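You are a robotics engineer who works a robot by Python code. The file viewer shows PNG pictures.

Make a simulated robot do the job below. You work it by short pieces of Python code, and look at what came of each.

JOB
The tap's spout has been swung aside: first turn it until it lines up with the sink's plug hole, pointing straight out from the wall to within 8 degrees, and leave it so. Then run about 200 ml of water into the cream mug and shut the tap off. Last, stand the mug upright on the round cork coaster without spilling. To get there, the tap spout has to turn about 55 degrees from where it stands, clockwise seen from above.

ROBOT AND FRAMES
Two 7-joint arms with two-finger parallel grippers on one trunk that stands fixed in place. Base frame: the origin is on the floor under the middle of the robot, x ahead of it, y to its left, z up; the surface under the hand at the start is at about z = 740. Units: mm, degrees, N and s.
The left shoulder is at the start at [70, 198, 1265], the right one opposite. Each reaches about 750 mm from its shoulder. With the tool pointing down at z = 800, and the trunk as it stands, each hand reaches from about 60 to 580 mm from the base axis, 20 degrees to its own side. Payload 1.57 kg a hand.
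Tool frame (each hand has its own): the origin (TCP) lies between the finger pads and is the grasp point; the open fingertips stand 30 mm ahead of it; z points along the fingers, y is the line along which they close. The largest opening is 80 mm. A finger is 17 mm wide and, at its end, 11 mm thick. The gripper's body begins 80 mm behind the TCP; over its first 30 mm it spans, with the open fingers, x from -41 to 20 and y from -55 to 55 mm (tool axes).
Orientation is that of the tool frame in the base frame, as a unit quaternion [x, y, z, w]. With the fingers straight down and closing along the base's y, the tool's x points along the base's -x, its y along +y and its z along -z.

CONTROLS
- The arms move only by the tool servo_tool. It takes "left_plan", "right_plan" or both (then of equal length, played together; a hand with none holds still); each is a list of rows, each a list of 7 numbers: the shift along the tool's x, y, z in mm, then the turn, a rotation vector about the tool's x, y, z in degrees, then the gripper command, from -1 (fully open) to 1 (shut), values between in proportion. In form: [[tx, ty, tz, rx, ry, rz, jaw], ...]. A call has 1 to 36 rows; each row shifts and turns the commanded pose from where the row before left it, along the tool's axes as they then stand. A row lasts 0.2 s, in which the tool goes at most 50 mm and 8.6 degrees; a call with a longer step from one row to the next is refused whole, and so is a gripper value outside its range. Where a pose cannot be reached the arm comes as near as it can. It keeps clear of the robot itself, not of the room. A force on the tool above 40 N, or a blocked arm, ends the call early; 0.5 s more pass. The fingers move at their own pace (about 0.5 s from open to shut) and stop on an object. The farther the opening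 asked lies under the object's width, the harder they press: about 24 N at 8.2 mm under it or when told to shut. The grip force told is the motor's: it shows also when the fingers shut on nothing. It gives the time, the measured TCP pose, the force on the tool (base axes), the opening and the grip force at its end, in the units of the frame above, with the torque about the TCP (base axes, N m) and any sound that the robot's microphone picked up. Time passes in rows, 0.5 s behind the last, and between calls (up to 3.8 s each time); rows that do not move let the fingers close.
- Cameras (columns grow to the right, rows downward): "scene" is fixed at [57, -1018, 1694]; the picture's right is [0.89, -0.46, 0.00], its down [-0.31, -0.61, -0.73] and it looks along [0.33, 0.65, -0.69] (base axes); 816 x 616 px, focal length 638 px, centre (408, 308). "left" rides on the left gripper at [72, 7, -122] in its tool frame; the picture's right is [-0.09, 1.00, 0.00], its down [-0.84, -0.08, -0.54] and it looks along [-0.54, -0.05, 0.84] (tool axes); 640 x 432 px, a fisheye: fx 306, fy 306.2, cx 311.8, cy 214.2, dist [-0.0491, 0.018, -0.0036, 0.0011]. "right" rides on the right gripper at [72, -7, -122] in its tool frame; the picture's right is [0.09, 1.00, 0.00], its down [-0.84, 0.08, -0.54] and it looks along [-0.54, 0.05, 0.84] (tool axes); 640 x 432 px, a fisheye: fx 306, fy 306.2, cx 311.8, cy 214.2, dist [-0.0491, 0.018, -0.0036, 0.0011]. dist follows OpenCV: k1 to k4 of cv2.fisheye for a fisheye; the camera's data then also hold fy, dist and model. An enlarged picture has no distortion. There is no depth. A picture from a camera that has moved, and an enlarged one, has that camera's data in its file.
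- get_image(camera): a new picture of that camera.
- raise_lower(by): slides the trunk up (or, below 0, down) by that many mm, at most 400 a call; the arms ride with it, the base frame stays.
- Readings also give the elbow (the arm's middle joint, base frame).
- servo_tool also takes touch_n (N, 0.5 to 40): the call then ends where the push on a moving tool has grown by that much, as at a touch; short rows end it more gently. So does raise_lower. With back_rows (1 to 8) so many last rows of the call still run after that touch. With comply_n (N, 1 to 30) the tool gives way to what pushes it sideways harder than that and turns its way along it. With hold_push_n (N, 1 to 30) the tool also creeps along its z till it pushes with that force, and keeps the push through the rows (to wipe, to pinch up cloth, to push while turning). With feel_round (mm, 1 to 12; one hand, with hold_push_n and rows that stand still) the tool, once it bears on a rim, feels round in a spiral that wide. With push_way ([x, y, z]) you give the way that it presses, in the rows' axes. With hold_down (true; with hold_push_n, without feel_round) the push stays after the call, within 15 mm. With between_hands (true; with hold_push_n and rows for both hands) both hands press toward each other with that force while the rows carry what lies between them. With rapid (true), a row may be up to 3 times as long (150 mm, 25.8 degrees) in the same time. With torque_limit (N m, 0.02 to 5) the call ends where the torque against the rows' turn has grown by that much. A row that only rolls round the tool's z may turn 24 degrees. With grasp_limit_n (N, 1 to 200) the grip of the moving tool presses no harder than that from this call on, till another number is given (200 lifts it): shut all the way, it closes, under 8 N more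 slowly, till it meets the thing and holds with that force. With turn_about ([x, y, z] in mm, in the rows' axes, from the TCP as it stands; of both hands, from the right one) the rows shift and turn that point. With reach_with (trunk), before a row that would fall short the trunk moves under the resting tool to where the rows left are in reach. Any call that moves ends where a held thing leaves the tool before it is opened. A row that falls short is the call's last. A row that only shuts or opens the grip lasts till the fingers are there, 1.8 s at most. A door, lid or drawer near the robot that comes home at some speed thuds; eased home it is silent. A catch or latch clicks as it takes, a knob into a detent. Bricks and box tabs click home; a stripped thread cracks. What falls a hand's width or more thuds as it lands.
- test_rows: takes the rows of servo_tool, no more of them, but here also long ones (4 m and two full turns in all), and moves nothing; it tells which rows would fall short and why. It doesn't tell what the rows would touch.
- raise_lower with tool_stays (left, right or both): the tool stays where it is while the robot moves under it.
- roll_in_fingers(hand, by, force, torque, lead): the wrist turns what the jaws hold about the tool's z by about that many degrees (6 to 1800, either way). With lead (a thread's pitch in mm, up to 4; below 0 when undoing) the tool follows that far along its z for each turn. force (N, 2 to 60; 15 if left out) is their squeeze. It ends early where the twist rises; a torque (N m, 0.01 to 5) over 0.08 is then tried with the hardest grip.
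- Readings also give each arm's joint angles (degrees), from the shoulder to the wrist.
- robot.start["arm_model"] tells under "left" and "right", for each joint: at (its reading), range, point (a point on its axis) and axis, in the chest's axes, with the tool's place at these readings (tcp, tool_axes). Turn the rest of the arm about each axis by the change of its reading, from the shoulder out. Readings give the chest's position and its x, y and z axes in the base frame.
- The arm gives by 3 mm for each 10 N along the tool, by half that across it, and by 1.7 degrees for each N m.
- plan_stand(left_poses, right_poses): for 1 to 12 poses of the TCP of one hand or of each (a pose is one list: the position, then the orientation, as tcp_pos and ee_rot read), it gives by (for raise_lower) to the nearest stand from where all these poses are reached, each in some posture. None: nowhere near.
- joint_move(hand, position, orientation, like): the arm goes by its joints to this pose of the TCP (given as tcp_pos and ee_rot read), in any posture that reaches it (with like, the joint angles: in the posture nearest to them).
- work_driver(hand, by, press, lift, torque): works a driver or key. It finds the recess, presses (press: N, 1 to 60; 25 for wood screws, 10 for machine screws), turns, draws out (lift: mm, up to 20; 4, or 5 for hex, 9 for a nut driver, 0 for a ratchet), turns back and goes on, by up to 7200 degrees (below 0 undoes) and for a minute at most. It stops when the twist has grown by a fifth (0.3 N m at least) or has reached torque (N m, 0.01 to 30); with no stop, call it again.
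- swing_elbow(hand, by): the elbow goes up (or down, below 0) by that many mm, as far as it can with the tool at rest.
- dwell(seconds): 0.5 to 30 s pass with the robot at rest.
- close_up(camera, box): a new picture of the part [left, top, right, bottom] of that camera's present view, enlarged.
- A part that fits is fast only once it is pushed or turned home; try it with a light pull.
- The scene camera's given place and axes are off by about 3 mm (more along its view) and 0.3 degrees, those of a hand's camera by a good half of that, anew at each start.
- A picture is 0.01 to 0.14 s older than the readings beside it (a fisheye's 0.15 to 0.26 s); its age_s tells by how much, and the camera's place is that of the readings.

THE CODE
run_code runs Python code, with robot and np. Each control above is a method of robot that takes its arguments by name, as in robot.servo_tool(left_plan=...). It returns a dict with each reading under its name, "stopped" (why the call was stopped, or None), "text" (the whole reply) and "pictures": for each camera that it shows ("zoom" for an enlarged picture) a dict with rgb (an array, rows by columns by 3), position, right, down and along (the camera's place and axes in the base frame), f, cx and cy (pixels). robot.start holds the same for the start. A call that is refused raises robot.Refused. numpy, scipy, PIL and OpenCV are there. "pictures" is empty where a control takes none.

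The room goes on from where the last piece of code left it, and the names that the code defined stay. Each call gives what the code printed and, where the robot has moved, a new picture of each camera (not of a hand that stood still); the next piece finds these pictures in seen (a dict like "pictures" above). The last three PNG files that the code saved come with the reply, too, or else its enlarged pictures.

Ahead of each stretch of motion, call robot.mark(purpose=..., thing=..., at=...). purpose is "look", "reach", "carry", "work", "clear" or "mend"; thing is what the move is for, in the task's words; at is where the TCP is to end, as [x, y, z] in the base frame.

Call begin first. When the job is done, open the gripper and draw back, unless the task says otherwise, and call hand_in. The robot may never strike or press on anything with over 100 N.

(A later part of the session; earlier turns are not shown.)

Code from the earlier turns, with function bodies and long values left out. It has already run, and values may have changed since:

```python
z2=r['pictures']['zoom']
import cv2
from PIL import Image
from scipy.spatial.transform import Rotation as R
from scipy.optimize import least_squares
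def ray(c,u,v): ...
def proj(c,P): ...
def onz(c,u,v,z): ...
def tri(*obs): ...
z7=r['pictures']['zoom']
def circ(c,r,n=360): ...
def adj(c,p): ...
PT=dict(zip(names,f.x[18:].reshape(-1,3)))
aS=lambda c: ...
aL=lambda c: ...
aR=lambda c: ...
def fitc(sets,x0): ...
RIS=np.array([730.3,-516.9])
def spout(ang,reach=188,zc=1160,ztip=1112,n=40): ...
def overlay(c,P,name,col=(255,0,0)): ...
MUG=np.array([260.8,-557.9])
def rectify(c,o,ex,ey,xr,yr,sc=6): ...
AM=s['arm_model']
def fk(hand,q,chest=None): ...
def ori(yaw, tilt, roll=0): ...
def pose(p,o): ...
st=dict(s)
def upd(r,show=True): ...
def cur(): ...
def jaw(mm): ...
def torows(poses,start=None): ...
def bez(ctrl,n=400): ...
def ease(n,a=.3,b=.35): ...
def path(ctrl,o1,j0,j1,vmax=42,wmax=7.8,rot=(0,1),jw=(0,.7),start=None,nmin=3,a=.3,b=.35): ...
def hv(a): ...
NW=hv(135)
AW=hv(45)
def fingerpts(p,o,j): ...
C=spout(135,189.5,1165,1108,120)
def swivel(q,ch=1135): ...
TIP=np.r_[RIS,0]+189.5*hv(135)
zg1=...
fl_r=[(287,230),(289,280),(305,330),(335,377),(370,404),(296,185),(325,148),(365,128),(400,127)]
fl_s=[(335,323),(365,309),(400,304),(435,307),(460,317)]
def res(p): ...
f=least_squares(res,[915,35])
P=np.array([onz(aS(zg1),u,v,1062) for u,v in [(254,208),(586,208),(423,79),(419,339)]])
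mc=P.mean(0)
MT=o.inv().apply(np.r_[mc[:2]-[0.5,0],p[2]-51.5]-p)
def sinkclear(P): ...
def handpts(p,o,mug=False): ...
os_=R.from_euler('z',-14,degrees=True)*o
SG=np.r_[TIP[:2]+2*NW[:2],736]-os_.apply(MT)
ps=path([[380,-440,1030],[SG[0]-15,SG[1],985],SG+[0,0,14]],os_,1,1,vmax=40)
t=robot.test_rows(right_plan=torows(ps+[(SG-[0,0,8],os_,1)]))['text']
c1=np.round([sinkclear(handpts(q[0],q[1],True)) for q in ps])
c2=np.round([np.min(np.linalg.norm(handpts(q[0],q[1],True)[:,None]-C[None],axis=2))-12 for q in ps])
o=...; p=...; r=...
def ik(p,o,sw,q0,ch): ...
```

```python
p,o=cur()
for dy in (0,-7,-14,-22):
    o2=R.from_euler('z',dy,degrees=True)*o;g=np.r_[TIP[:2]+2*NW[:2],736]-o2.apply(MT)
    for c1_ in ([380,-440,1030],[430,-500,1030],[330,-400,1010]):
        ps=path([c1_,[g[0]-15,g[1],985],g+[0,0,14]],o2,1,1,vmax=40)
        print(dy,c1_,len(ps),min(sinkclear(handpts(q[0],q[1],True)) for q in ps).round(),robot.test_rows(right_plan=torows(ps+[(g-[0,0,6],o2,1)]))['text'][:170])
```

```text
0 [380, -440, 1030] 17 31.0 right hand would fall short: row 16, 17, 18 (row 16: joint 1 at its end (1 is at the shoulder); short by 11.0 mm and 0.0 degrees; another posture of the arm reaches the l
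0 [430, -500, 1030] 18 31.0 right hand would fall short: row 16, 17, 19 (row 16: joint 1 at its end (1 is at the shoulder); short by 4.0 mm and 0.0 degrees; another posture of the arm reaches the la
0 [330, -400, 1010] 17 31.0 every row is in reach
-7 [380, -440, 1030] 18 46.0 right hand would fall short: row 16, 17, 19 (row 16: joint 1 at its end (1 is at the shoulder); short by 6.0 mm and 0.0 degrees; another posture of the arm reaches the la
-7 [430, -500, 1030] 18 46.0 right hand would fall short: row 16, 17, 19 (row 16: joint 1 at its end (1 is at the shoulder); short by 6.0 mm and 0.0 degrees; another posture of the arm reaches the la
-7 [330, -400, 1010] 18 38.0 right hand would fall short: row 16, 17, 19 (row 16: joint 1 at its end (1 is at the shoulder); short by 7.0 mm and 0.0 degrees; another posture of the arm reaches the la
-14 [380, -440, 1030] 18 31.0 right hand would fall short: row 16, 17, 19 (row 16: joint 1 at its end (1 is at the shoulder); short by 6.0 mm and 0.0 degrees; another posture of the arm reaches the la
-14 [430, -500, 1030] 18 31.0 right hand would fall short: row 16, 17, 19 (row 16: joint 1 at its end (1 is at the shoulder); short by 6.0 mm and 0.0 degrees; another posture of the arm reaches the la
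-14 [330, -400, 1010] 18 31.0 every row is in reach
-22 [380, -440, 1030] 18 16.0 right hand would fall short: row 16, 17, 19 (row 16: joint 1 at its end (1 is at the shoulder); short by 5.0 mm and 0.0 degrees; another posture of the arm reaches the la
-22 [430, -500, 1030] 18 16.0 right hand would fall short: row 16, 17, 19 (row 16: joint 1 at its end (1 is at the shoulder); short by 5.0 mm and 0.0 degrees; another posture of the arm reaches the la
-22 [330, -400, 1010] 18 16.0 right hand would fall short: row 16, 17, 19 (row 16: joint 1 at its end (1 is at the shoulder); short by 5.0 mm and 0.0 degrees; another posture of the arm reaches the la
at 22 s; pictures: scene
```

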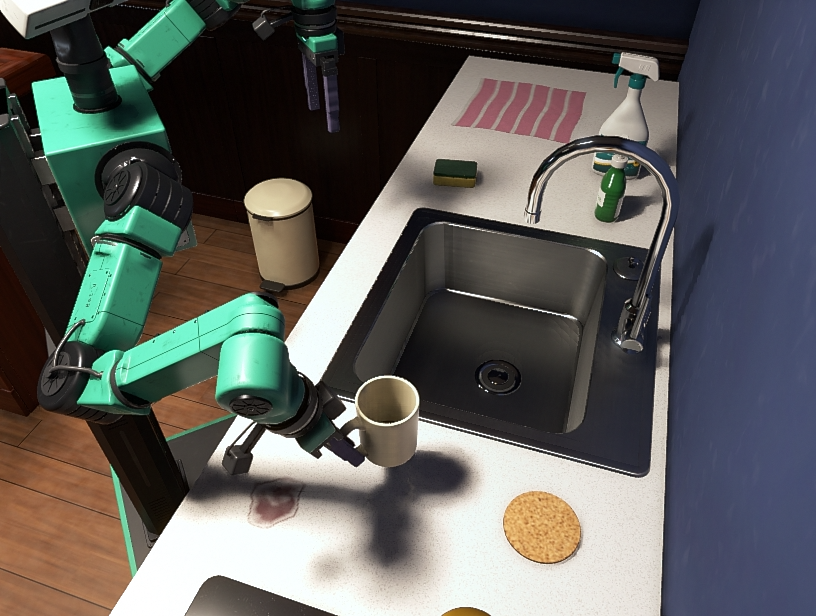

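```python
p,o=cur();ok=False
for dy in (-7,-5,-9):
    os_=R.from_euler('z',dy,degrees=True)*o;SG=np.r_[TIP[:2]+2*NW[:2],736]-os_.apply(MT)
    for c1_ in ([330,-410,1005],[320,-395,1005],[330,-385,1005],[310,-385,1000]):
        ps=path([c1_,[SG[0]-5,SG[1],985],SG+[0,0,16]],os_,1,1,vmax=40)
        cl=min(sinkclear(handpts(q[0],q[1],True)) for q in ps)
        t=robot.test_rows(right_plan=torows(ps+[(SG-[0,0,6],os_,1)]))['text'];print(dy,c1_,round(cl),t[:60])
        if t.startswith('every') and cl>25: ok=True;break
    if ok:break
if ok:
    robot.mark(purpose='carry',thing='cream mug',at=list(map(float,SG)))
    r=upd(robot.servo_tool(right_plan=torows(ps)));print(SG,swivel(st['right_joint angles'],1195))
```

```text
-7 [330, -410, 1005] 38 every row is in reach
time_s: 26.4
right_tcp_pos: [527.7, -380.8, 825.6]
right_ee_rot: [0.002, 0.976, 0.002, 0.217]
right_ft_force: [-0.1, -0.2, -3.7]
right_torque: [-0.03, 0.17, -0.02]
right_opening: 14.0
right_grasp_force: 24.1
right_joint angles: [-66.0, 134.2, 5.1, 92.2, 54.5, -5.2, 80.0]
right_elbow: [243.2, -378.2, 1240.7]
right hand out of reach, approached as far as the arm can: row 15 (row 15: joint 1 at its end (1 is at the shoulder); short by 6.0 mm and 0.0 degrees)
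right joints allow a turn about the tool's z of: [100.0, -280.0]
trunk travel left (down, up): [-769.0, 171.0]
chest position: [3.8, -2.0, 1195.0]
[ 526.7  -380.86  787.5 ] (np.float64(148.67514779156153), np.float64(158.31597540948394), array([ 241.84, -374.8 , 1242.52]))
at 26 s; pictures: scene, right
```

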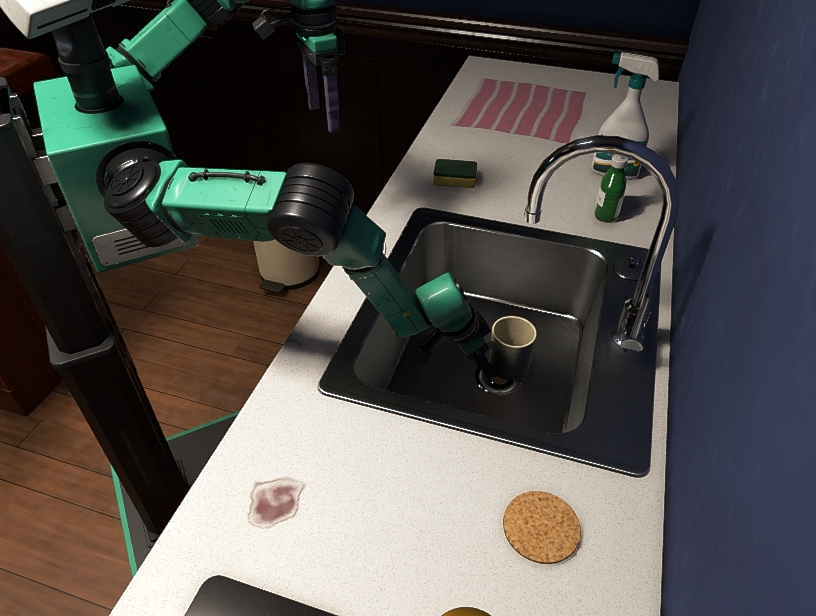

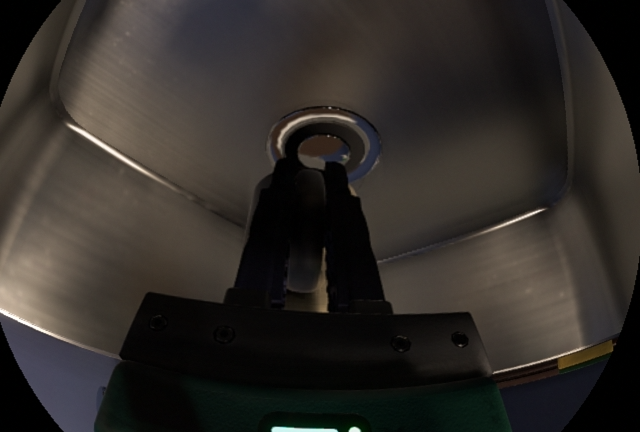

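```python
r=upd(robot.raise_lower(by=-46,touch_n=2.5))
p,o=cur();print('mug base',p+o.apply(MT))
zs=robot.close_up(camera='scene',box=[445,310,575,410])['pictures']['zoom']
zs2=robot.close_up(camera='right',box=[230,110,400,240])['pictures']['zoom']
zs3=robot.close_up(camera='left',box=[135,160,205,230])['pictures']['zoom']
```

```text
time_s: 29.4
right_tcp_pos: [527.5, -381.7, 788.2]
right_ee_rot: [0.002, 0.976, 0.001, 0.217]
right_ft_force: [-0.5, 0.0, -1.0]
right_torque: [-0.01, 0.08, -0.03]
right_opening: 14.0
right_grasp_force: 24.0
right_joint angles: [-65.8, 134.0, 4.9, 92.4, 52.9, -5.2, 81.4]
right_elbow: [240.4, -377.4, 1206.5]
trunk travel left (down, up): [-730.0, 210.0]
chest position: [4.9, -1.1, 1157.0]
stopped: the force on the tool changed by as much as was asked; the commanded pose is now the measured one
mug base [ 595.86 -382.02  736.92]
at 29 s; pictures: scene, right, left, 101_zoom.png, 102_zoom.png, 103_zoom.png
```

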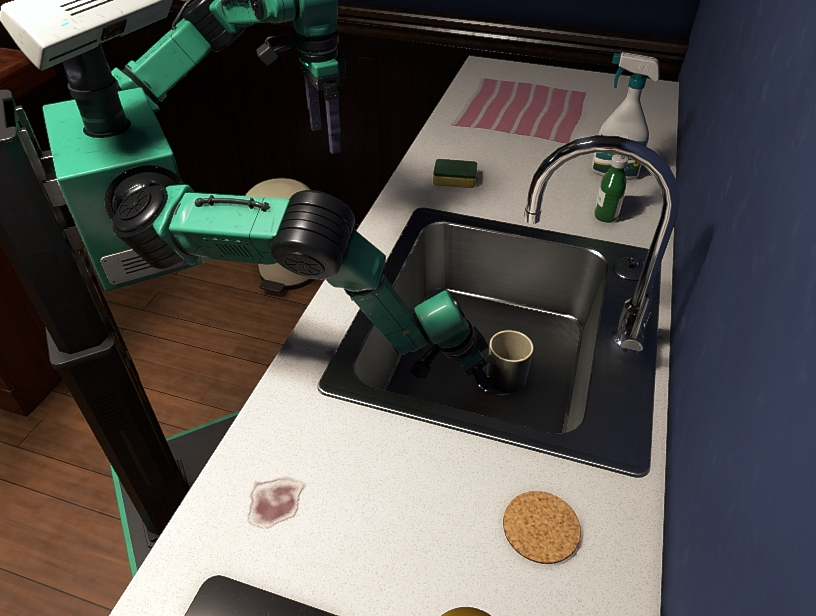

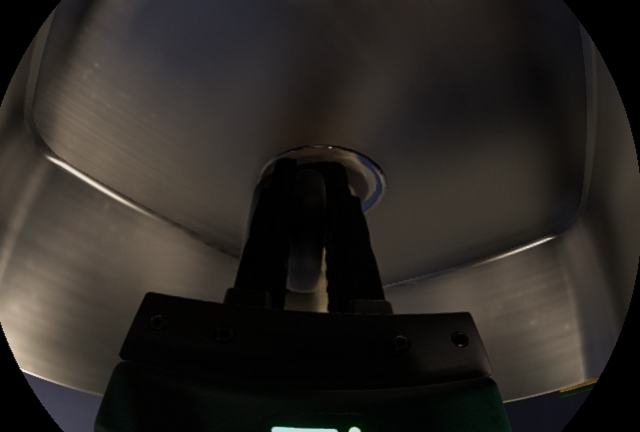

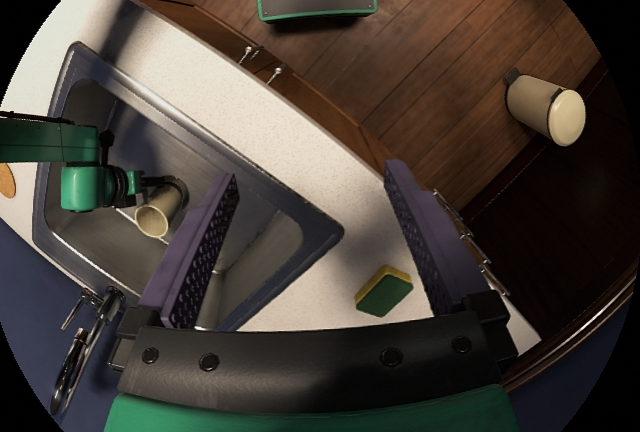

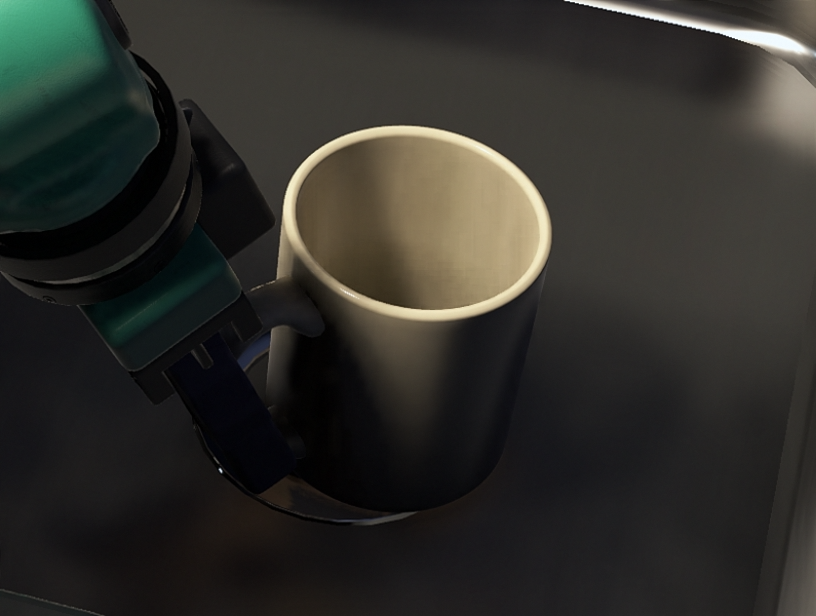

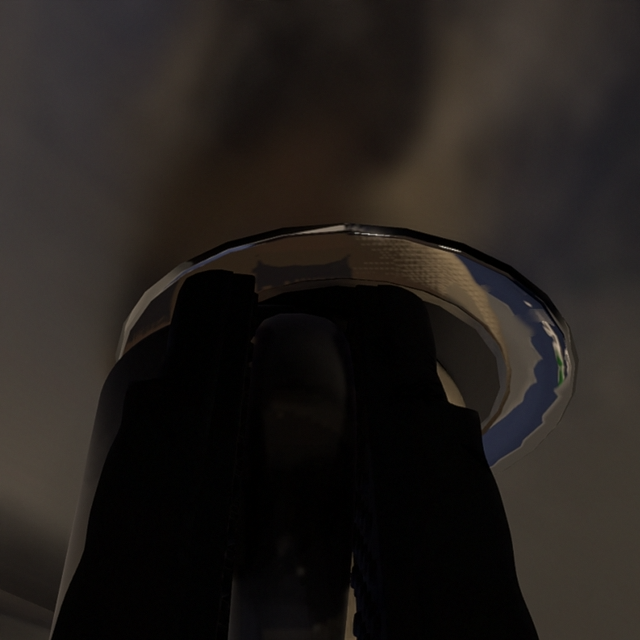

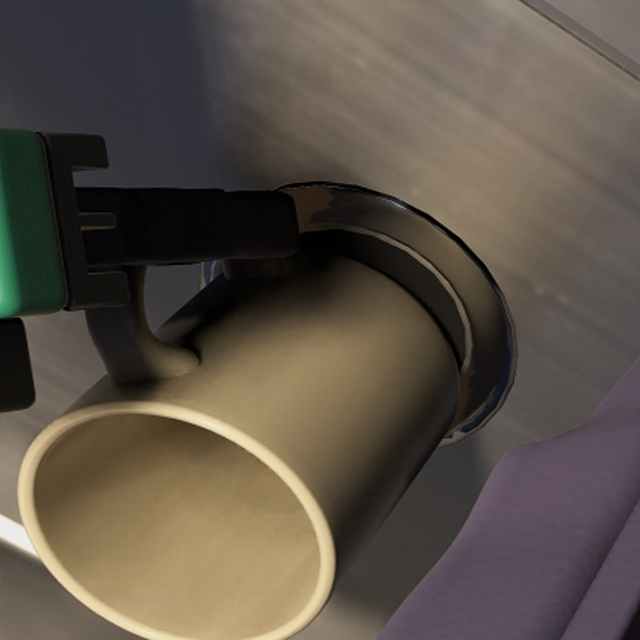

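```python
cmd=cur();SINKG=cur();MS=cmd[0]+cmd[1].apply(MT)
def axes(q):
    m=AM['right'];Rm=np.eye(3);A=[]
    for i in range(7):
        a=np.array(m['axis'][i]);A.append(Rm@a);Rm=Rm@R.from_rotvec(a/np.linalg.norm(a)*np.radians(q[i]-m['at'][i])).as_matrix()
    return np.array(A)
q=st['right_joint angles'];_,_,pts=fk('right',q,1157);A=axes(q);print(pts,A[5])
P=np.vstack([pts[5]+k*A[5] for k in range(-100,101,10)]+[pts[5]+k*A[6] for k in range(-60,211,10)]+[pts[5]-k*A[4] for k in range(0,211,10)])
zw=robot.close_up(camera='scene',box=[340,250,540,400])['pictures']['zoom'];overlay(aS(zw),P,'o1.png')
zw2=robot.close_up(camera='left',box=[20,100,180,240])['pictures']['zoom'];overlay(zw2,P,'o2.png')
LR=np.array([688.5,-560.5,975.8]);LT=PT['ltip']
LP=LR+(LT-LR)*(1051-LR[2])/(LT[2]-LR[2])
ol=ori(-26,78,0);zl_=ol.apply([0,0,1])
# roll so the pads lie along the pin
u=(LT-LR)/np.linalg.norm(LT-LR);y=np.cross(u,zl_);y/=np.linalg.norm(y);ol=R.from_matrix(np.stack([np.cross(y,zl_),y,zl_],1));print(ol.as_matrix())
LG=LP-10*zl_;LPRE=LG-45*zl_
p,o=cmd;zt=o.apply([0,0,1])
ps=[(p,o,jaw(36)),(p,o,jaw(36))]
ps+=path([p-170*zt,[480,-440,1010],LPRE-130*zl_,LPRE],ol,jaw(36),jaw(34),rot=(.13,.85),start=(p,o))
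print(len(ps),robot.test_rows(right_plan=torows(ps+[(LG,ol,1)],cmd))['text'])
print(np.round([sinkclear(handpts(q[0],q[1])) for q in ps]))
print(np.round([np.min(np.linalg.norm(handpts(q[0],q[1])[:,None]-C[None],axis=2))-12 for q in ps]))
MC=np.vstack([circ(MS+[0,0,z],40,40) for z in (97,70,40)])
print(np.round([np.min(np.linalg.norm(fingerpts(*q)[:,None]-MC[None],axis=2)) for q in ps]))
for q in ps: 
    w=q[0]-210*q[1].apply([0,0,1]);print(q[0],w,round(np.linalg.norm(w-[70,-198,1157])))
```

```text
[[  69.9  -132.7  1157.6 ]
 [  69.91 -197.5  1157.69]
 [ 117.41 -251.36 1179.14]
 [ 241.06 -375.48 1204.83]
 [ 299.3  -387.34 1130.25]
 [ 435.78 -379.06  981.26]
 [ 459.36 -379.12  931.57]] [ 0.89 -0.15  0.42]
[[-0.16  0.45  0.88]
 [ 0.14  0.89 -0.43]
 [-0.98  0.06 -0.21]]
17 every row is in reach
[ 45.  45.  45.  41.  43.  34.  39.  46.  60.  75.  87.  96. 102. 106.
 109. 110. 110.]
[143. 143. 143. 143. 145. 148. 155. 139. 125. 111.  97.  80.  64.  59.
  57.  47.  45.]
[ 15.  15.  15.  19.  28.  37.  64.  93. 123. 154. 183. 208. 228. 238.
 241. 242. 242.]
[ 527.5 -381.7  788.2] [ 438.52 -381.93  978.42] 449
[ 527.5 -381.7  788.2] [ 438.52 -381.93  978.42] 449
[ 525.81 -381.72  791.84] [ 436.83 -381.94  982.05] 446
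[ 519.33 -382.03  806.3 ] [ 430.35 -382.26  996.52] 435
[ 508.95 -383.61  831.83] [ 419.97 -383.84 1022.04] 419
[ 497.59 -387.94  865.7 ] [ 393.27 -381.37 1047.84] 387
[ 489.02 -396.    902.88] [ 364.96 -379.11 1071.47] 357
[ 485.71 -407.96  939.84] [ 344.22 -379.98 1092.48] 335
[ 488.95 -423.73  975.32] [ 332.7  -384.09 1109.9 ] 325
[ 499.66 -442.65 1007.63] [ 331.53 -390.97 1122.35] 327
[ 518.09 -463.62 1034.78] [ 341.19 -399.73 1128.18] 339
[ 543.64 -485.29 1054.57] [ 361.22 -409.25 1125.55] 361
[ 573.53 -505.65 1065.11] [ 388.95 -418.09 1113.74] 390
[ 601.4  -521.89 1067.27] [ 416.77 -431.85 1110.93] 421
[ 622.23 -532.89 1065.31] [ 437.61 -442.84 1108.97] 444
[ 633.85 -538.71 1063.1 ] [ 449.23 -448.66 1106.76] 457
[ 636.74 -540.12 1062.44] [ 452.12 -450.08 1106.1 ] 461
at 29 s; pictures: scene, o1.png, o2.png
```

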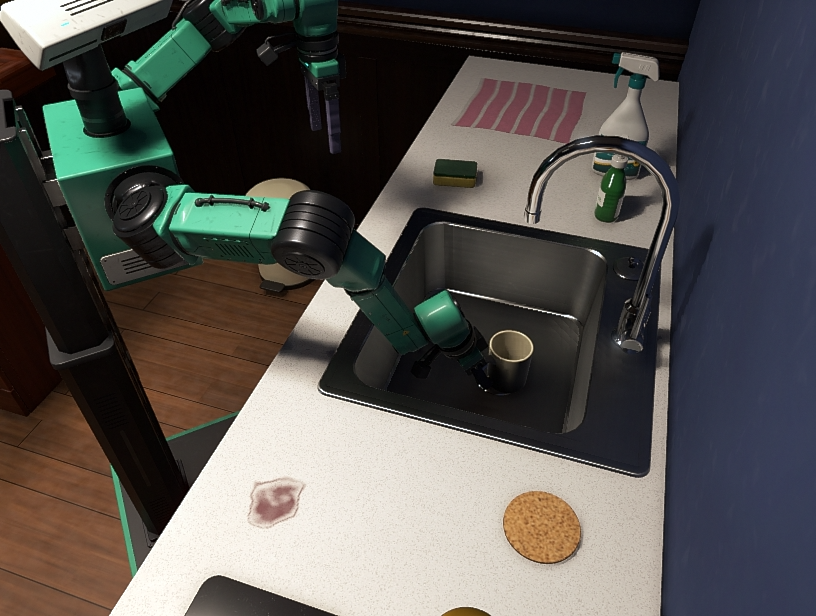

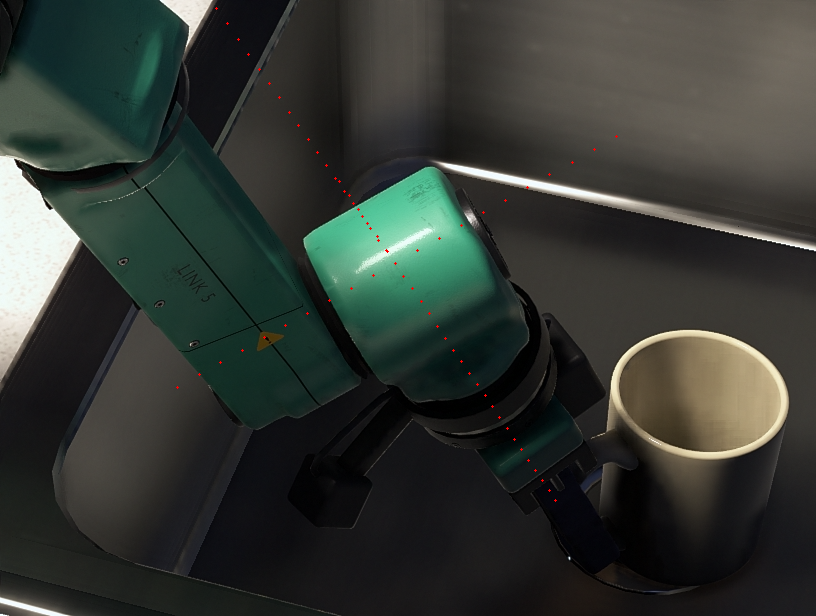

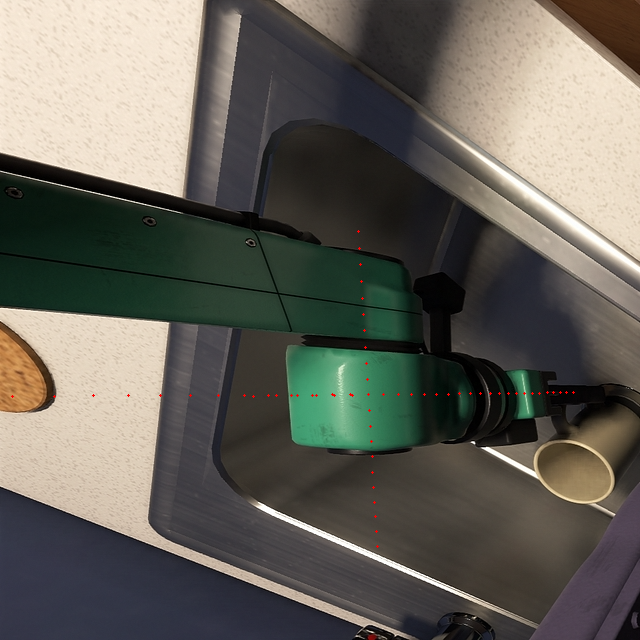

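```python
def go(ps,show=True,**kw):
    global cmd
    r=upd(robot.servo_tool(right_plan=torows(ps,cmd),**kw),show)
    if r['stopped'] or 'out of reach' in r['text'] or 'comply_n' in kw: cmd=cur()
    else:
        cmd=(np.array(ps[-1][0],float),ps[-1][1])
        if show: print('pose error',cur()[0]-cmd[0],(cur()[1]*cmd[1].inv()).as_rotvec(degrees=True))
    return r
robot.mark(purpose='clear',thing='cream mug',at=list(map(float,cmd[0])))
r=go(ps[:1],False);print(st['right_opening'],st['right_ft_force'])
robot.mark(purpose='reach',thing="tap's lever",at=list(map(float,LG)))
r=go(ps[2:])
```

```text
36.0 [0.3, 0.8, 0.1]
time_s: 33.7
right_tcp_pos: [634.9, -536.8, 1060.8]
right_ee_rot: [0.196, 0.751, -0.122, 0.619]
right_ft_force: [-0.3, -0.4, 0.2]
right_torque: [0.0, -0.05, 0.01]
right_opening: 33.1
right_grasp_force: 0.0
right_joint angles: [40.1, 67.8, -43.7, 77.9, -1.0, -30.0, 82.7]
right_elbow: [158.8, -422.9, 1083.2]
right joints allow a turn about the tool's z of: [310.0, -300.0]
trunk travel left (down, up): [-730.0, 210.0]
chest position: [3.0, -2.6, 1155.9]
pose error [-1.84  3.32 -1.64] [-0.04 -0.22  0.21]
at 34 s; pictures: scene, right
```

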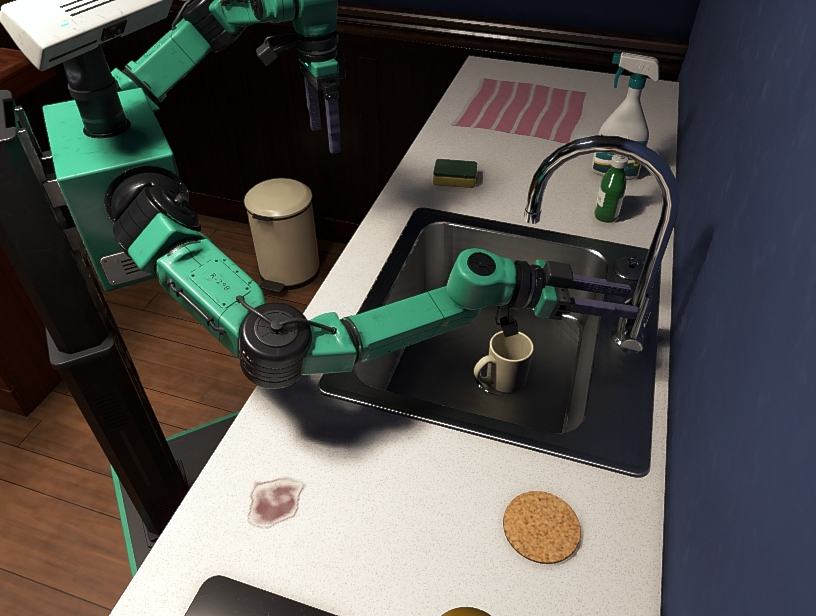

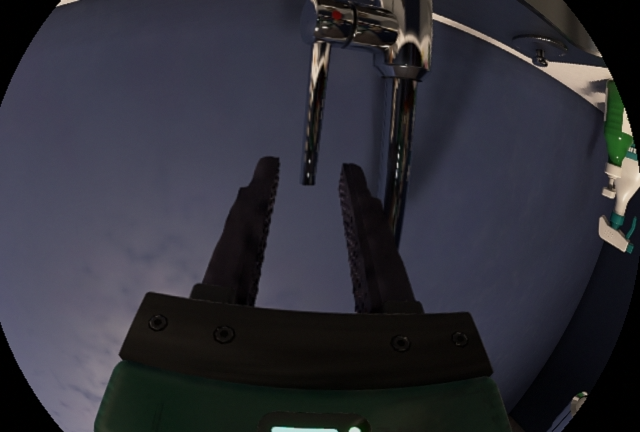

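```python
zl5=robot.close_up(camera='right',box=[240,0,440,200])['pictures']['zoom']
HUB=np.r_[RIS,960.5]
overlay(zl5,np.vstack([LR+(LT-LR)*k for k in np.linspace(0,1,19)]+[HUB-k*AW for k in range(0,71,10)]+[PT['dot']]),'o1.png')
LB=[120,192,180,252]
zq=robot.close_up(camera='left',box=LB)['pictures']['zoom']
overlay(zq,np.vstack([circ(MS+[0,0,96.5],39.8,90),circ(MS+[0,0,96.5-31],35,90)]),'o2.png')
SB=[470,315,555,379]
zr=robot.close_up(camera='scene',box=SB)['pictures']['zoom']
overlay(aS(zr),np.vstack([circ(MS+[0,0,96.5],39.8,90),circ(MS+[0,0,96.5-31],35,90)]),'o3.png')
```

```text
at 34 s; pictures: o1.png, o2.png, o3.png
```

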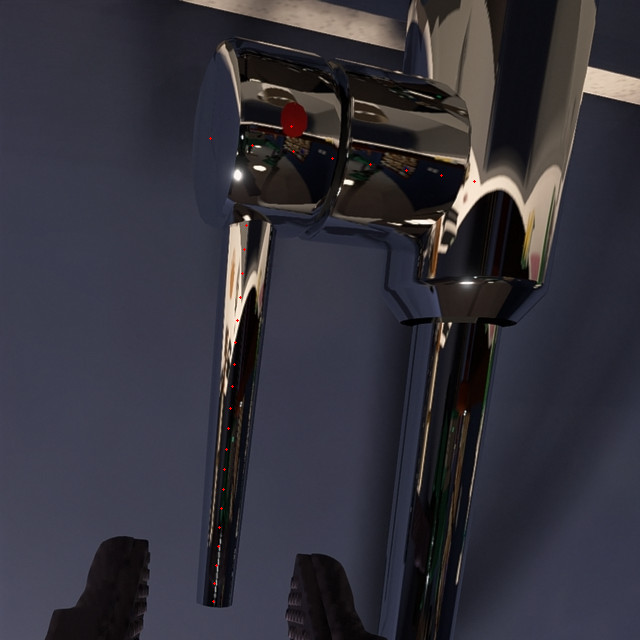

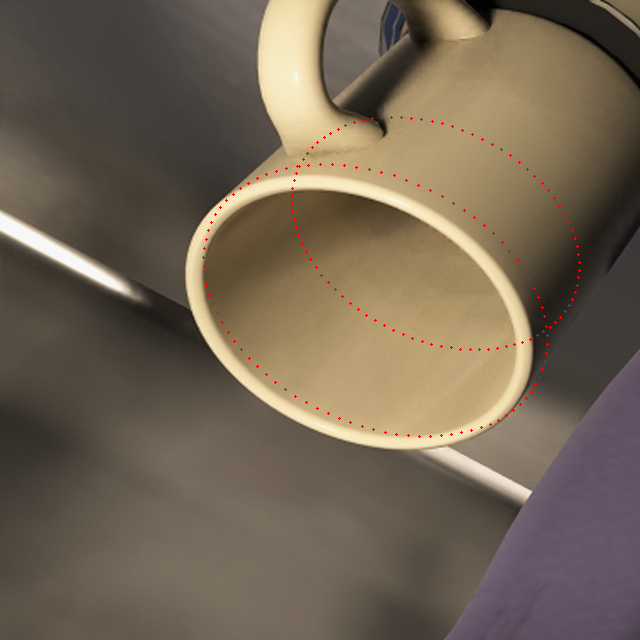

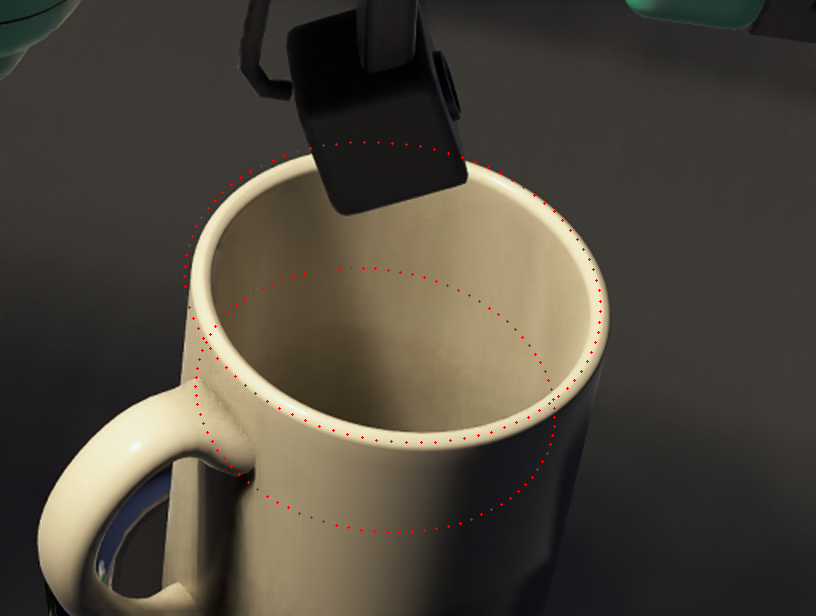

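```python
err=cur()[0]-cmd[0]
ps=path([LG-0.5*err],ol,jaw(33),jaw(24),vmax=20)
r=go(ps)
p,o=cur();print('pin in tool',o.inv().apply(LP-p))
dy=o.inv().apply(LP-p)[1]
g=cmd[0]+o.apply([0,dy*0.7,0])
r=go([(g,ol,1)],grasp_limit_n=12)
p,o=cur();print('pin in tool',o.inv().apply(LP-p))
```

```text
time_s: 35.2
right_tcp_pos: [676.5, -559.3, 1054.9]
right_ee_rot: [0.196, 0.75, -0.123, 0.62]
right_ft_force: [0.1, -0.2, -0.1]
right_torque: [-0.01, 0.01, 0.03]
right_opening: 23.7
right_grasp_force: 0.1
right_joint angles: [52.1, 54.9, -47.2, 56.4, 0.3, -21.6, 72.9]
right_elbow: [208.4, -387.3, 1070.9]
right joints allow a turn about the tool's z of: [290.0, -330.0]
trunk travel left (down, up): [-730.0, 210.0]
chest position: [3.3, -2.6, 1155.9]
pose error [-0.73  1.78  1.  ] [-0.16 -0.35  0.13]
pin in tool [ 1.86 -0.32 10.24]
time_s: 36.2
right_tcp_pos: [677.5, -558.8, 1054.9]
right_ee_rot: [0.196, 0.751, -0.121, 0.619]
right_ft_force: [1.9, 2.2, -1.1]
right_torque: [0.05, 0.01, -0.02]
right_opening: 11.4
right_grasp_force: 11.1
right_joint angles: [52.1, 55.5, -47.6, 57.3, 1.4, -22.0, 72.6]
right_elbow: [209.0, -391.6, 1072.8]
right joints allow a turn about the tool's z of: [290.0, -330.0]
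trunk travel left (down, up): [-730.0, 210.0]
chest position: [5.1, -1.4, 1155.3]
pose error [0.37 2.48 1.02] [ 0.05 -0.24  0.28]
pin in tool [ 1.91 -1.25  9.58]
at 36 s; pictures: scene, right
```

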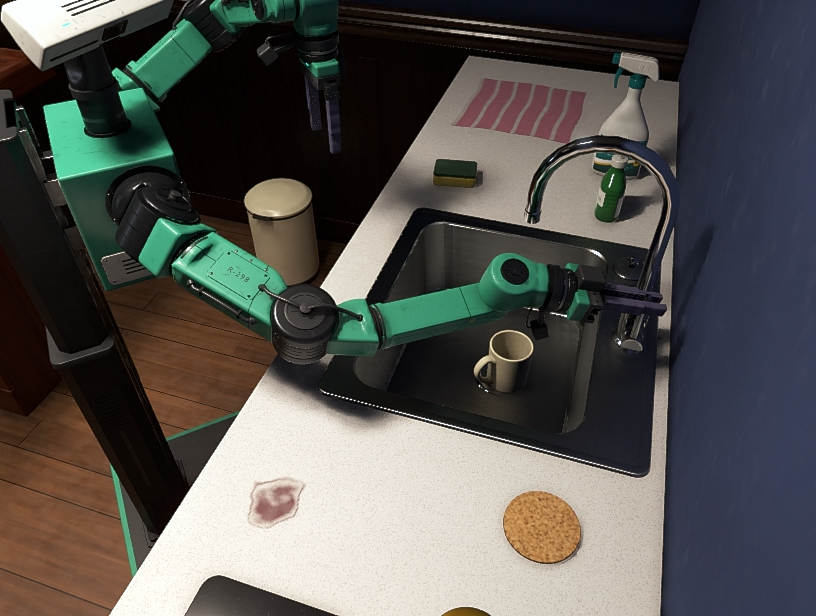

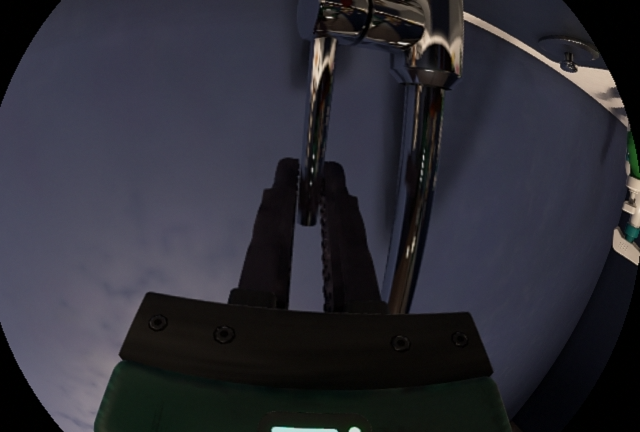

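```python
LEV0=(cmd[0].copy(),cmd[1]);LEVM=cur()
SB=[462,300,566,378]
ref=robot.close_up(camera='scene',box=SB)['pictures']['zoom']
refL=robot.close_up(camera='left',box=LB)['pictures']['zoom']
HB=[590,300,680,368]
refH=robot.close_up(camera='scene',box=HB)['pictures']['zoom']
ZR=833.3
def rimfit(c,c0):
    g=cv2.GaussianBlur(c['rgb'].astype(np.float32).mean(2),(0,0),1)
    pts=[]
    for a in range(0,360,10):
        rr=np.arange(34,48,.1);P=c0+rr[:,None]*hv(a);uv=proj(c,P).astype(np.float32)
        v=cv2.remap(g,uv[:,:1],uv[:,1:],cv2.INTER_LINEAR).ravel();pts.append(P[np.argmin(np.gradient(v))])
    P=np.array(pts);f=least_squares(lambda p:np.hypot(P[:,0]-p[0],P[:,1]-p[1])-p[2],[*c0[:2],40],loss='soft_l1',f_scale=.3)
    return np.r_[f.x[:2],c0[2]],f.x[2]
RS,rad=rimfit(aS(ref),np.r_[MS[:2]+[0,-2],ZR]);print(RS,rad)
RL,rad=rimfit(refL,np.r_[MS[:2]+[3,-4],ZR]);print(RL,rad)
DEP=np.arange(0,76,.25)
def unwrap(c,c0,half=35):
    a0=np.degrees(np.arctan2(*(c0-c['position'])[[1,0]]));an=np.radians(a0+np.linspace(half,-half,140))
    D,A=np.meshgrid(DEP,an,indexing='ij');rr=36-2.8*D/86
    P=np.stack([c0[0]+rr*np.cos(A),c0[1]+rr*np.sin(A),c0[2]-D],-1).reshape(-1,3)
    uv=proj(c,P).astype(np.float32).reshape(*D.shape,2)
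    return cv2.remap(np.ascontiguousarray(c['rgb']),uv[...,0],uv[...,1],cv2.INTER_LINEAR)
def vol(d):
    h=86-d;r1=33.2+2.8*h/86;return np.pi*h*(33.2**2+33.2*r1+r1**2)/3000
print([(d,round(vol(d))) for d in (70,60,50,40,35,31,25)])
OUT=lambda a:(lambda Rr,c:(c+Rr.apply(LEV0[0]-c),Rr*LEV0[1],1))(R.from_rotvec(-NW*np.radians(a)),HUB-50*AW)
print(robot.test_rows(right_plan=torows([OUT(a) for a in range(1,16)],cmd))['text'])
Image.fromarray(ref['rgb']).save('o1.png');Image.fromarray(refL['rgb']).save('o2.png')
Image.fromarray(np.hstack([unwrap(aS(ref),RS),unwrap(refL,RL)])).save('o3.png')
```

```text
[ 596.29 -383.72  833.3 ] 40.01347174122287
[ 597.95 -387.57  833.3 ] 40.425217317200136
[(70, 56), (60, 92), (50, 129), (40, 167), (35, 186), (31, 201), (25, 224)]
every row is in reach
at 36 s; pictures: scene, o1.png, o2.png, o3.png
```

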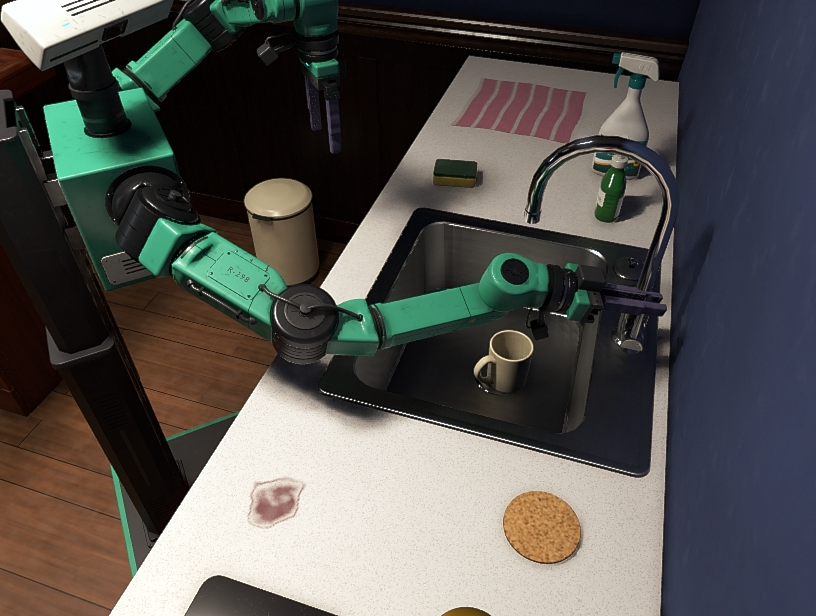

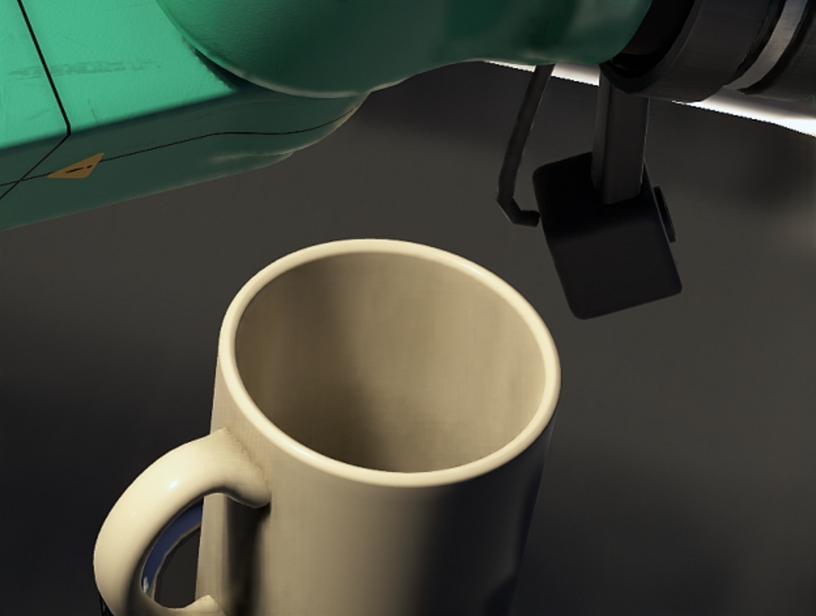

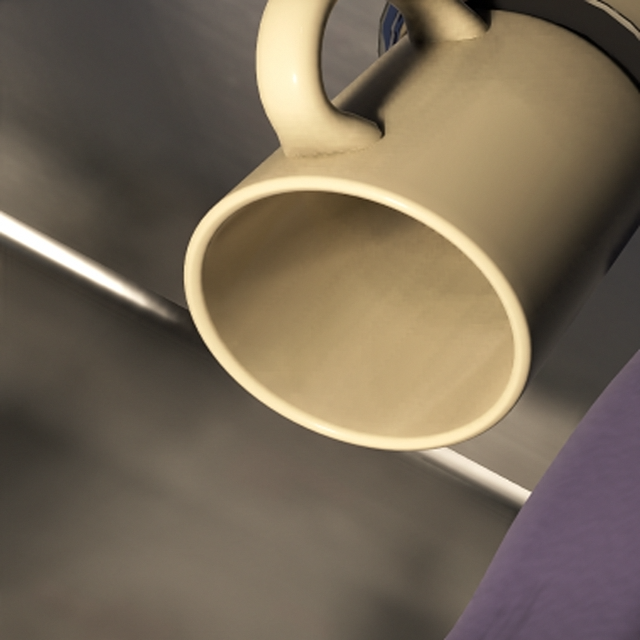

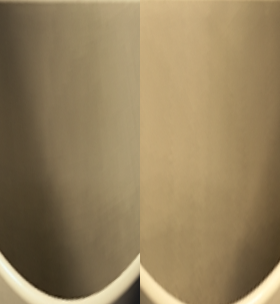

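```python
robot.mark(purpose='work',thing="tap's lever",at=list(map(float,OUT(4.5)[0])))
r=go([OUT(a) for a in (0.9,1.8,2.7,3.6,4.5)],touch_n=8)
d=cur()[0]-LEVM[0];print('moved out',-d@AW,'fwd',d@NW,'z',d[2])
a=robot.close_up(camera='scene',box=[430,190,690,386])['pictures']['zoom']
b=robot.close_up(camera='left',box=[55,280,130,340])['pictures']['zoom']
```

```text
time_s: 37.9
right_tcp_pos: [677.4, -558.9, 1054.6]
right_ee_rot: [0.208, 0.742, -0.106, 0.629]
right_ft_force: [4.1, 2.2, -0.5]
right_torque: [-0.16, 0.12, 0.01]
right_opening: 12.5
right_grasp_force: 13.0
right_joint angles: [50.7, 54.5, -44.9, 56.2, -0.8, -20.1, 75.1]
right_elbow: [208.7, -391.0, 1071.5]
right joints allow a turn about the tool's z of: [290.0, -340.0]
trunk travel left (down, up): [-730.0, 210.0]
chest position: [3.3, -0.2, 1155.9]
stopped in row 5 (right hand): the force on the tool changed by as much as was asked; the commanded pose now lies on the row's line, as far along as the tool got
moved out 0.14142135623734167 fwd -1.2819610595842567e-17 z -0.3000000000001819
at 38 s; pictures: scene, right, 124_zoom.png, 125_zoom.png
```

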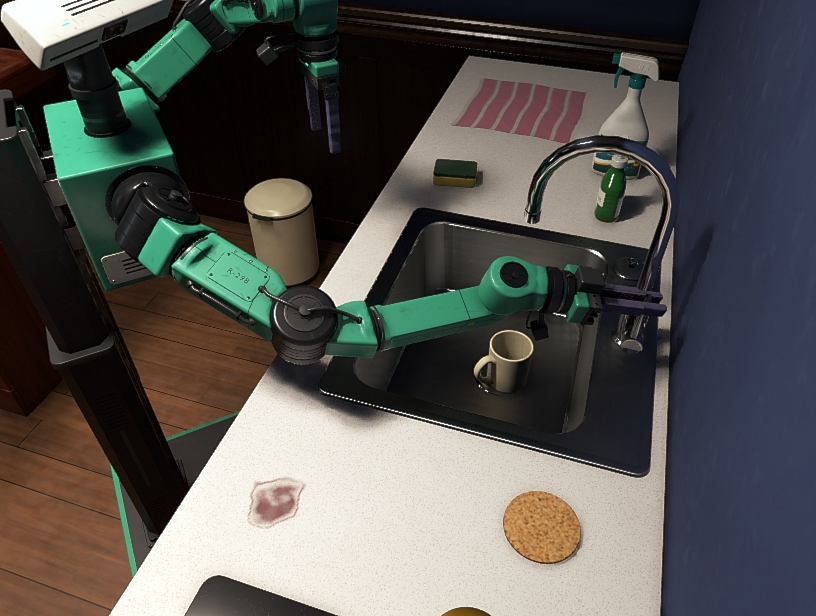

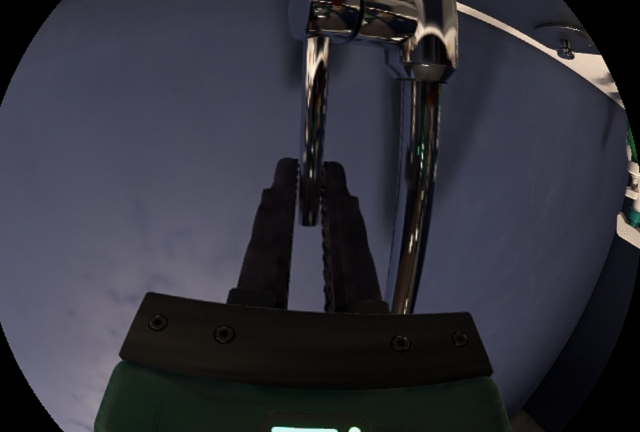

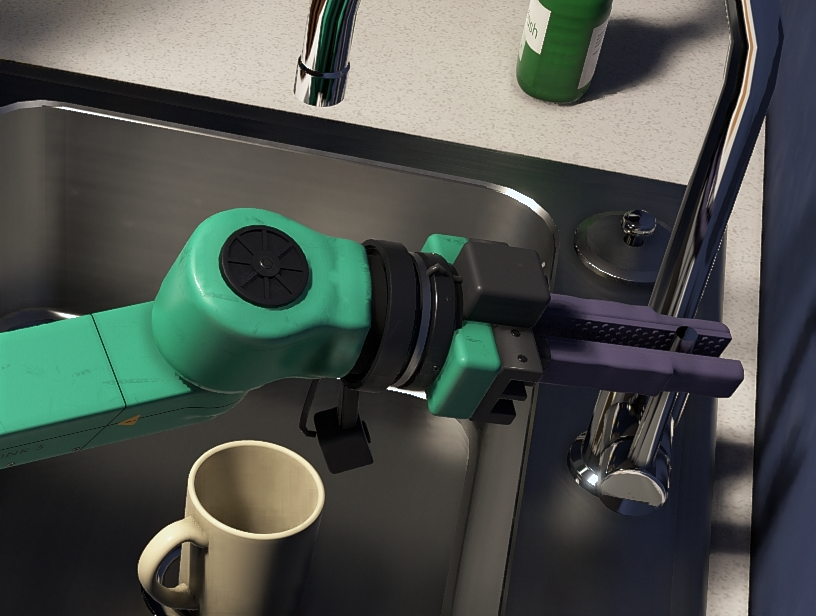

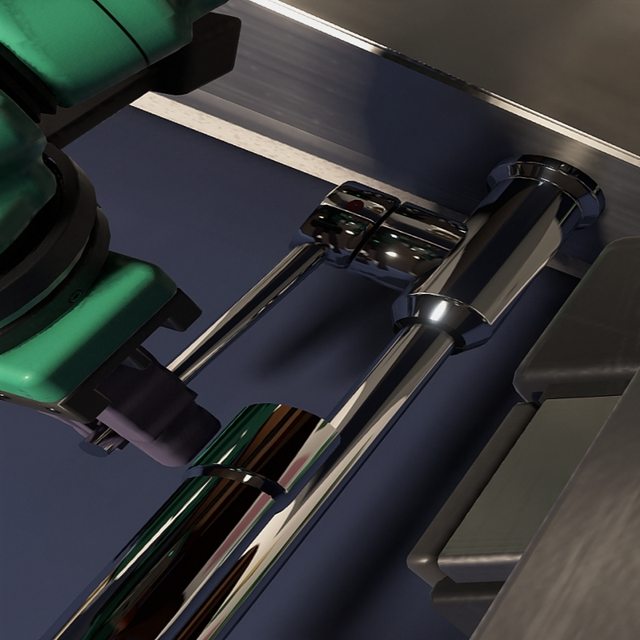

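```python
FWD=lambda a:(lambda Rr,c:(c+Rr.apply(LEVM[0]-c),Rr*LEVM[1],1))(R.from_rotvec(-AW*np.radians(a)),HUB)
robot.mark(purpose='work',thing="tap's lever",at=list(map(float,FWD(6)[0])))
r=go([FWD(a) for a in (1,2,3.3,4.7,6)],touch_n=8)
def lev():
    d=cur()[0]-LEVM[0];print('t',st['time_s'],'moved out',round(-d@AW,1),'fwd',round(d@NW,1),'z',round(d[2],1),'angle',round(np.degrees(np.arcsin(d@NW/94)),1))
lev()
r=robot.close_up(camera='scene',box=[430,190,690,386]);print(r['text'])
b=robot.close_up(camera='left',box=[55,280,130,340])['pictures']['zoom']
```

```text
time_s: 39.3
right_tcp_pos: [673.4, -552.5, 1052.6]
right_ee_rot: [0.183, 0.72, -0.138, 0.655]
right_ft_force: [7.1, 0.2, 1.9]
right_torque: [-0.08, -0.01, 0.03]
right_opening: 11.4
right_grasp_force: 11.6
right_joint angles: [42.9, 51.2, -33.3, 56.1, -21.2, -17.9, 83.2]
right_elbow: [199.8, -384.7, 1048.4]
right joints allow a turn about the tool's z of: [310.0, -330.0]
trunk travel left (down, up): [-730.0, 210.0]
chest position: [5.0, -1.3, 1156.1]
pose error [ 2.85 -0.65 -0.98] [ 0.63 -0.5  -0.24]
t 39.3 moved out -1.6 fwd 7.4 z -2.3 angle 4.5
3.14 times; it has an f, cx and cy of its own
at 41 s; pictures: scene, right, 128_zoom.png, 129_zoom.png
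```

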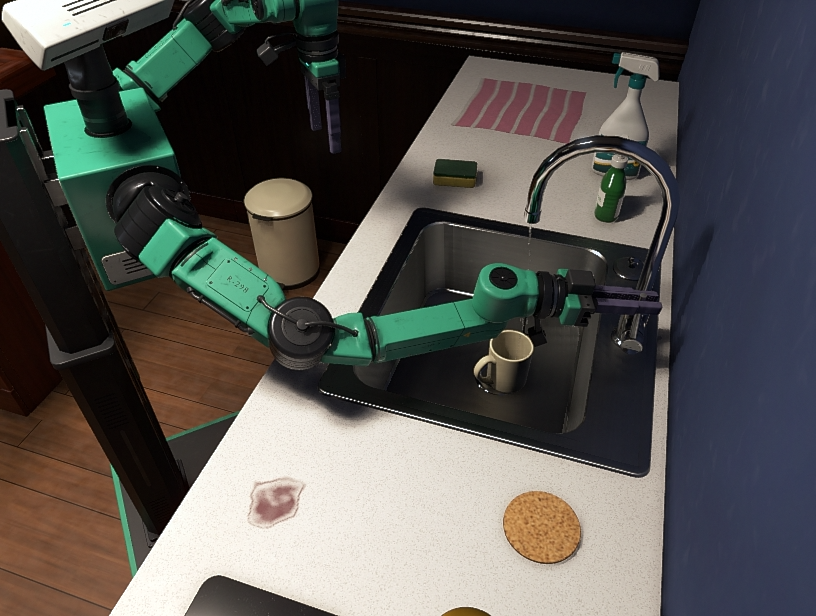

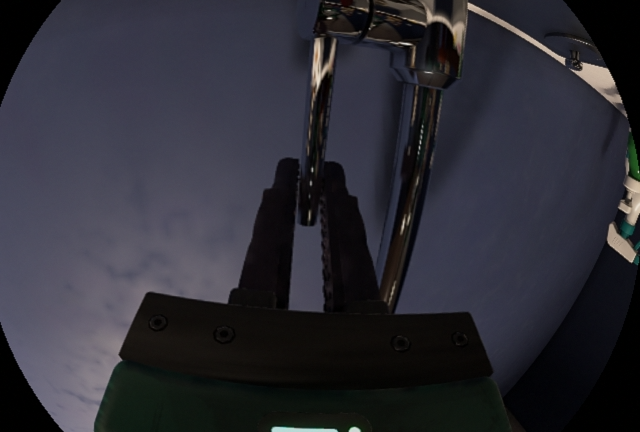

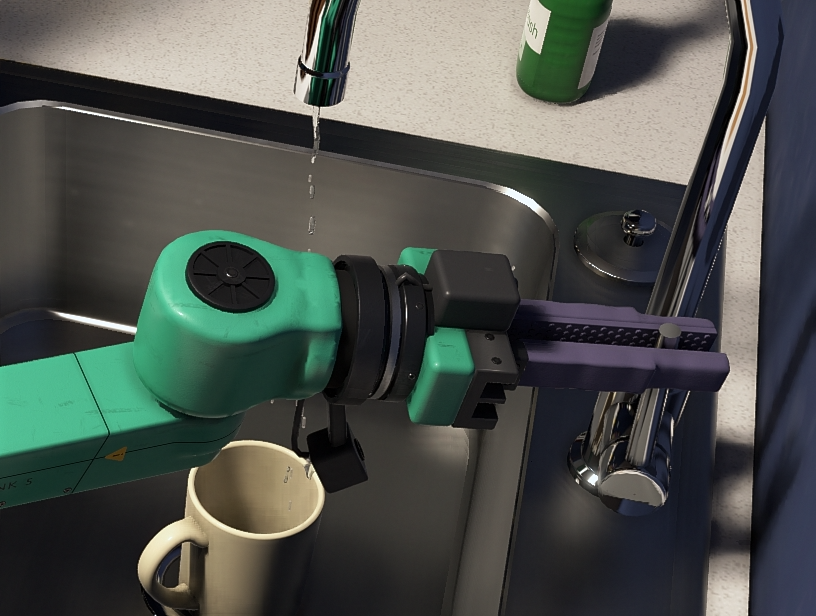

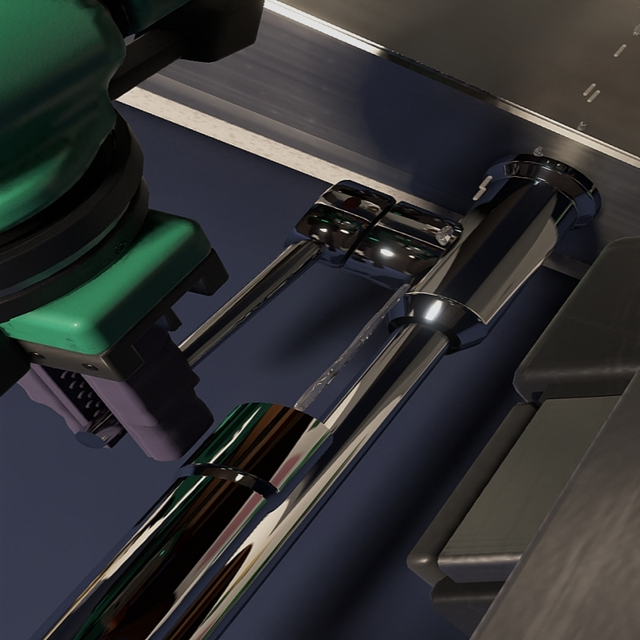

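```python
za_=r['pictures']['zoom']
def inplane(c,u,v):
    o,d=ray(c,u,v);k=((np.r_[RIS,0]-o)@AW)/(d@AW);q=o+k*d;return round((q-np.r_[RIS,0])@NW,1),round(q[2],1)
print([inplane(aS(za_),*p) for p in [(319,97),(318,108),(313,165),(311,220),(301,420),(290,470)]],'mug',(RS-np.r_[RIS,0])@NW,(RS-np.r_[RIS,0])@AW)
a=robot.close_up(camera='scene',box=SB)['pictures']['zoom']
b=robot.close_up(camera='left',box=[105,192,185,272])['pictures']['zoom']
```

```text
[(np.float64(188.7), np.float64(1114.0)), (np.float64(188.3), np.float64(1107.5)), (np.float64(186.3), np.float64(1072.6)), (np.float64(182.8), np.float64(1037.6)), (np.float64(170.1), np.float64(895.3)), (np.float64(171.3), np.float64(854.0))] mug 188.93657665172952 -0.5880741096231339
at 46 s; pictures: 131_zoom.png, 132_zoom.png
```

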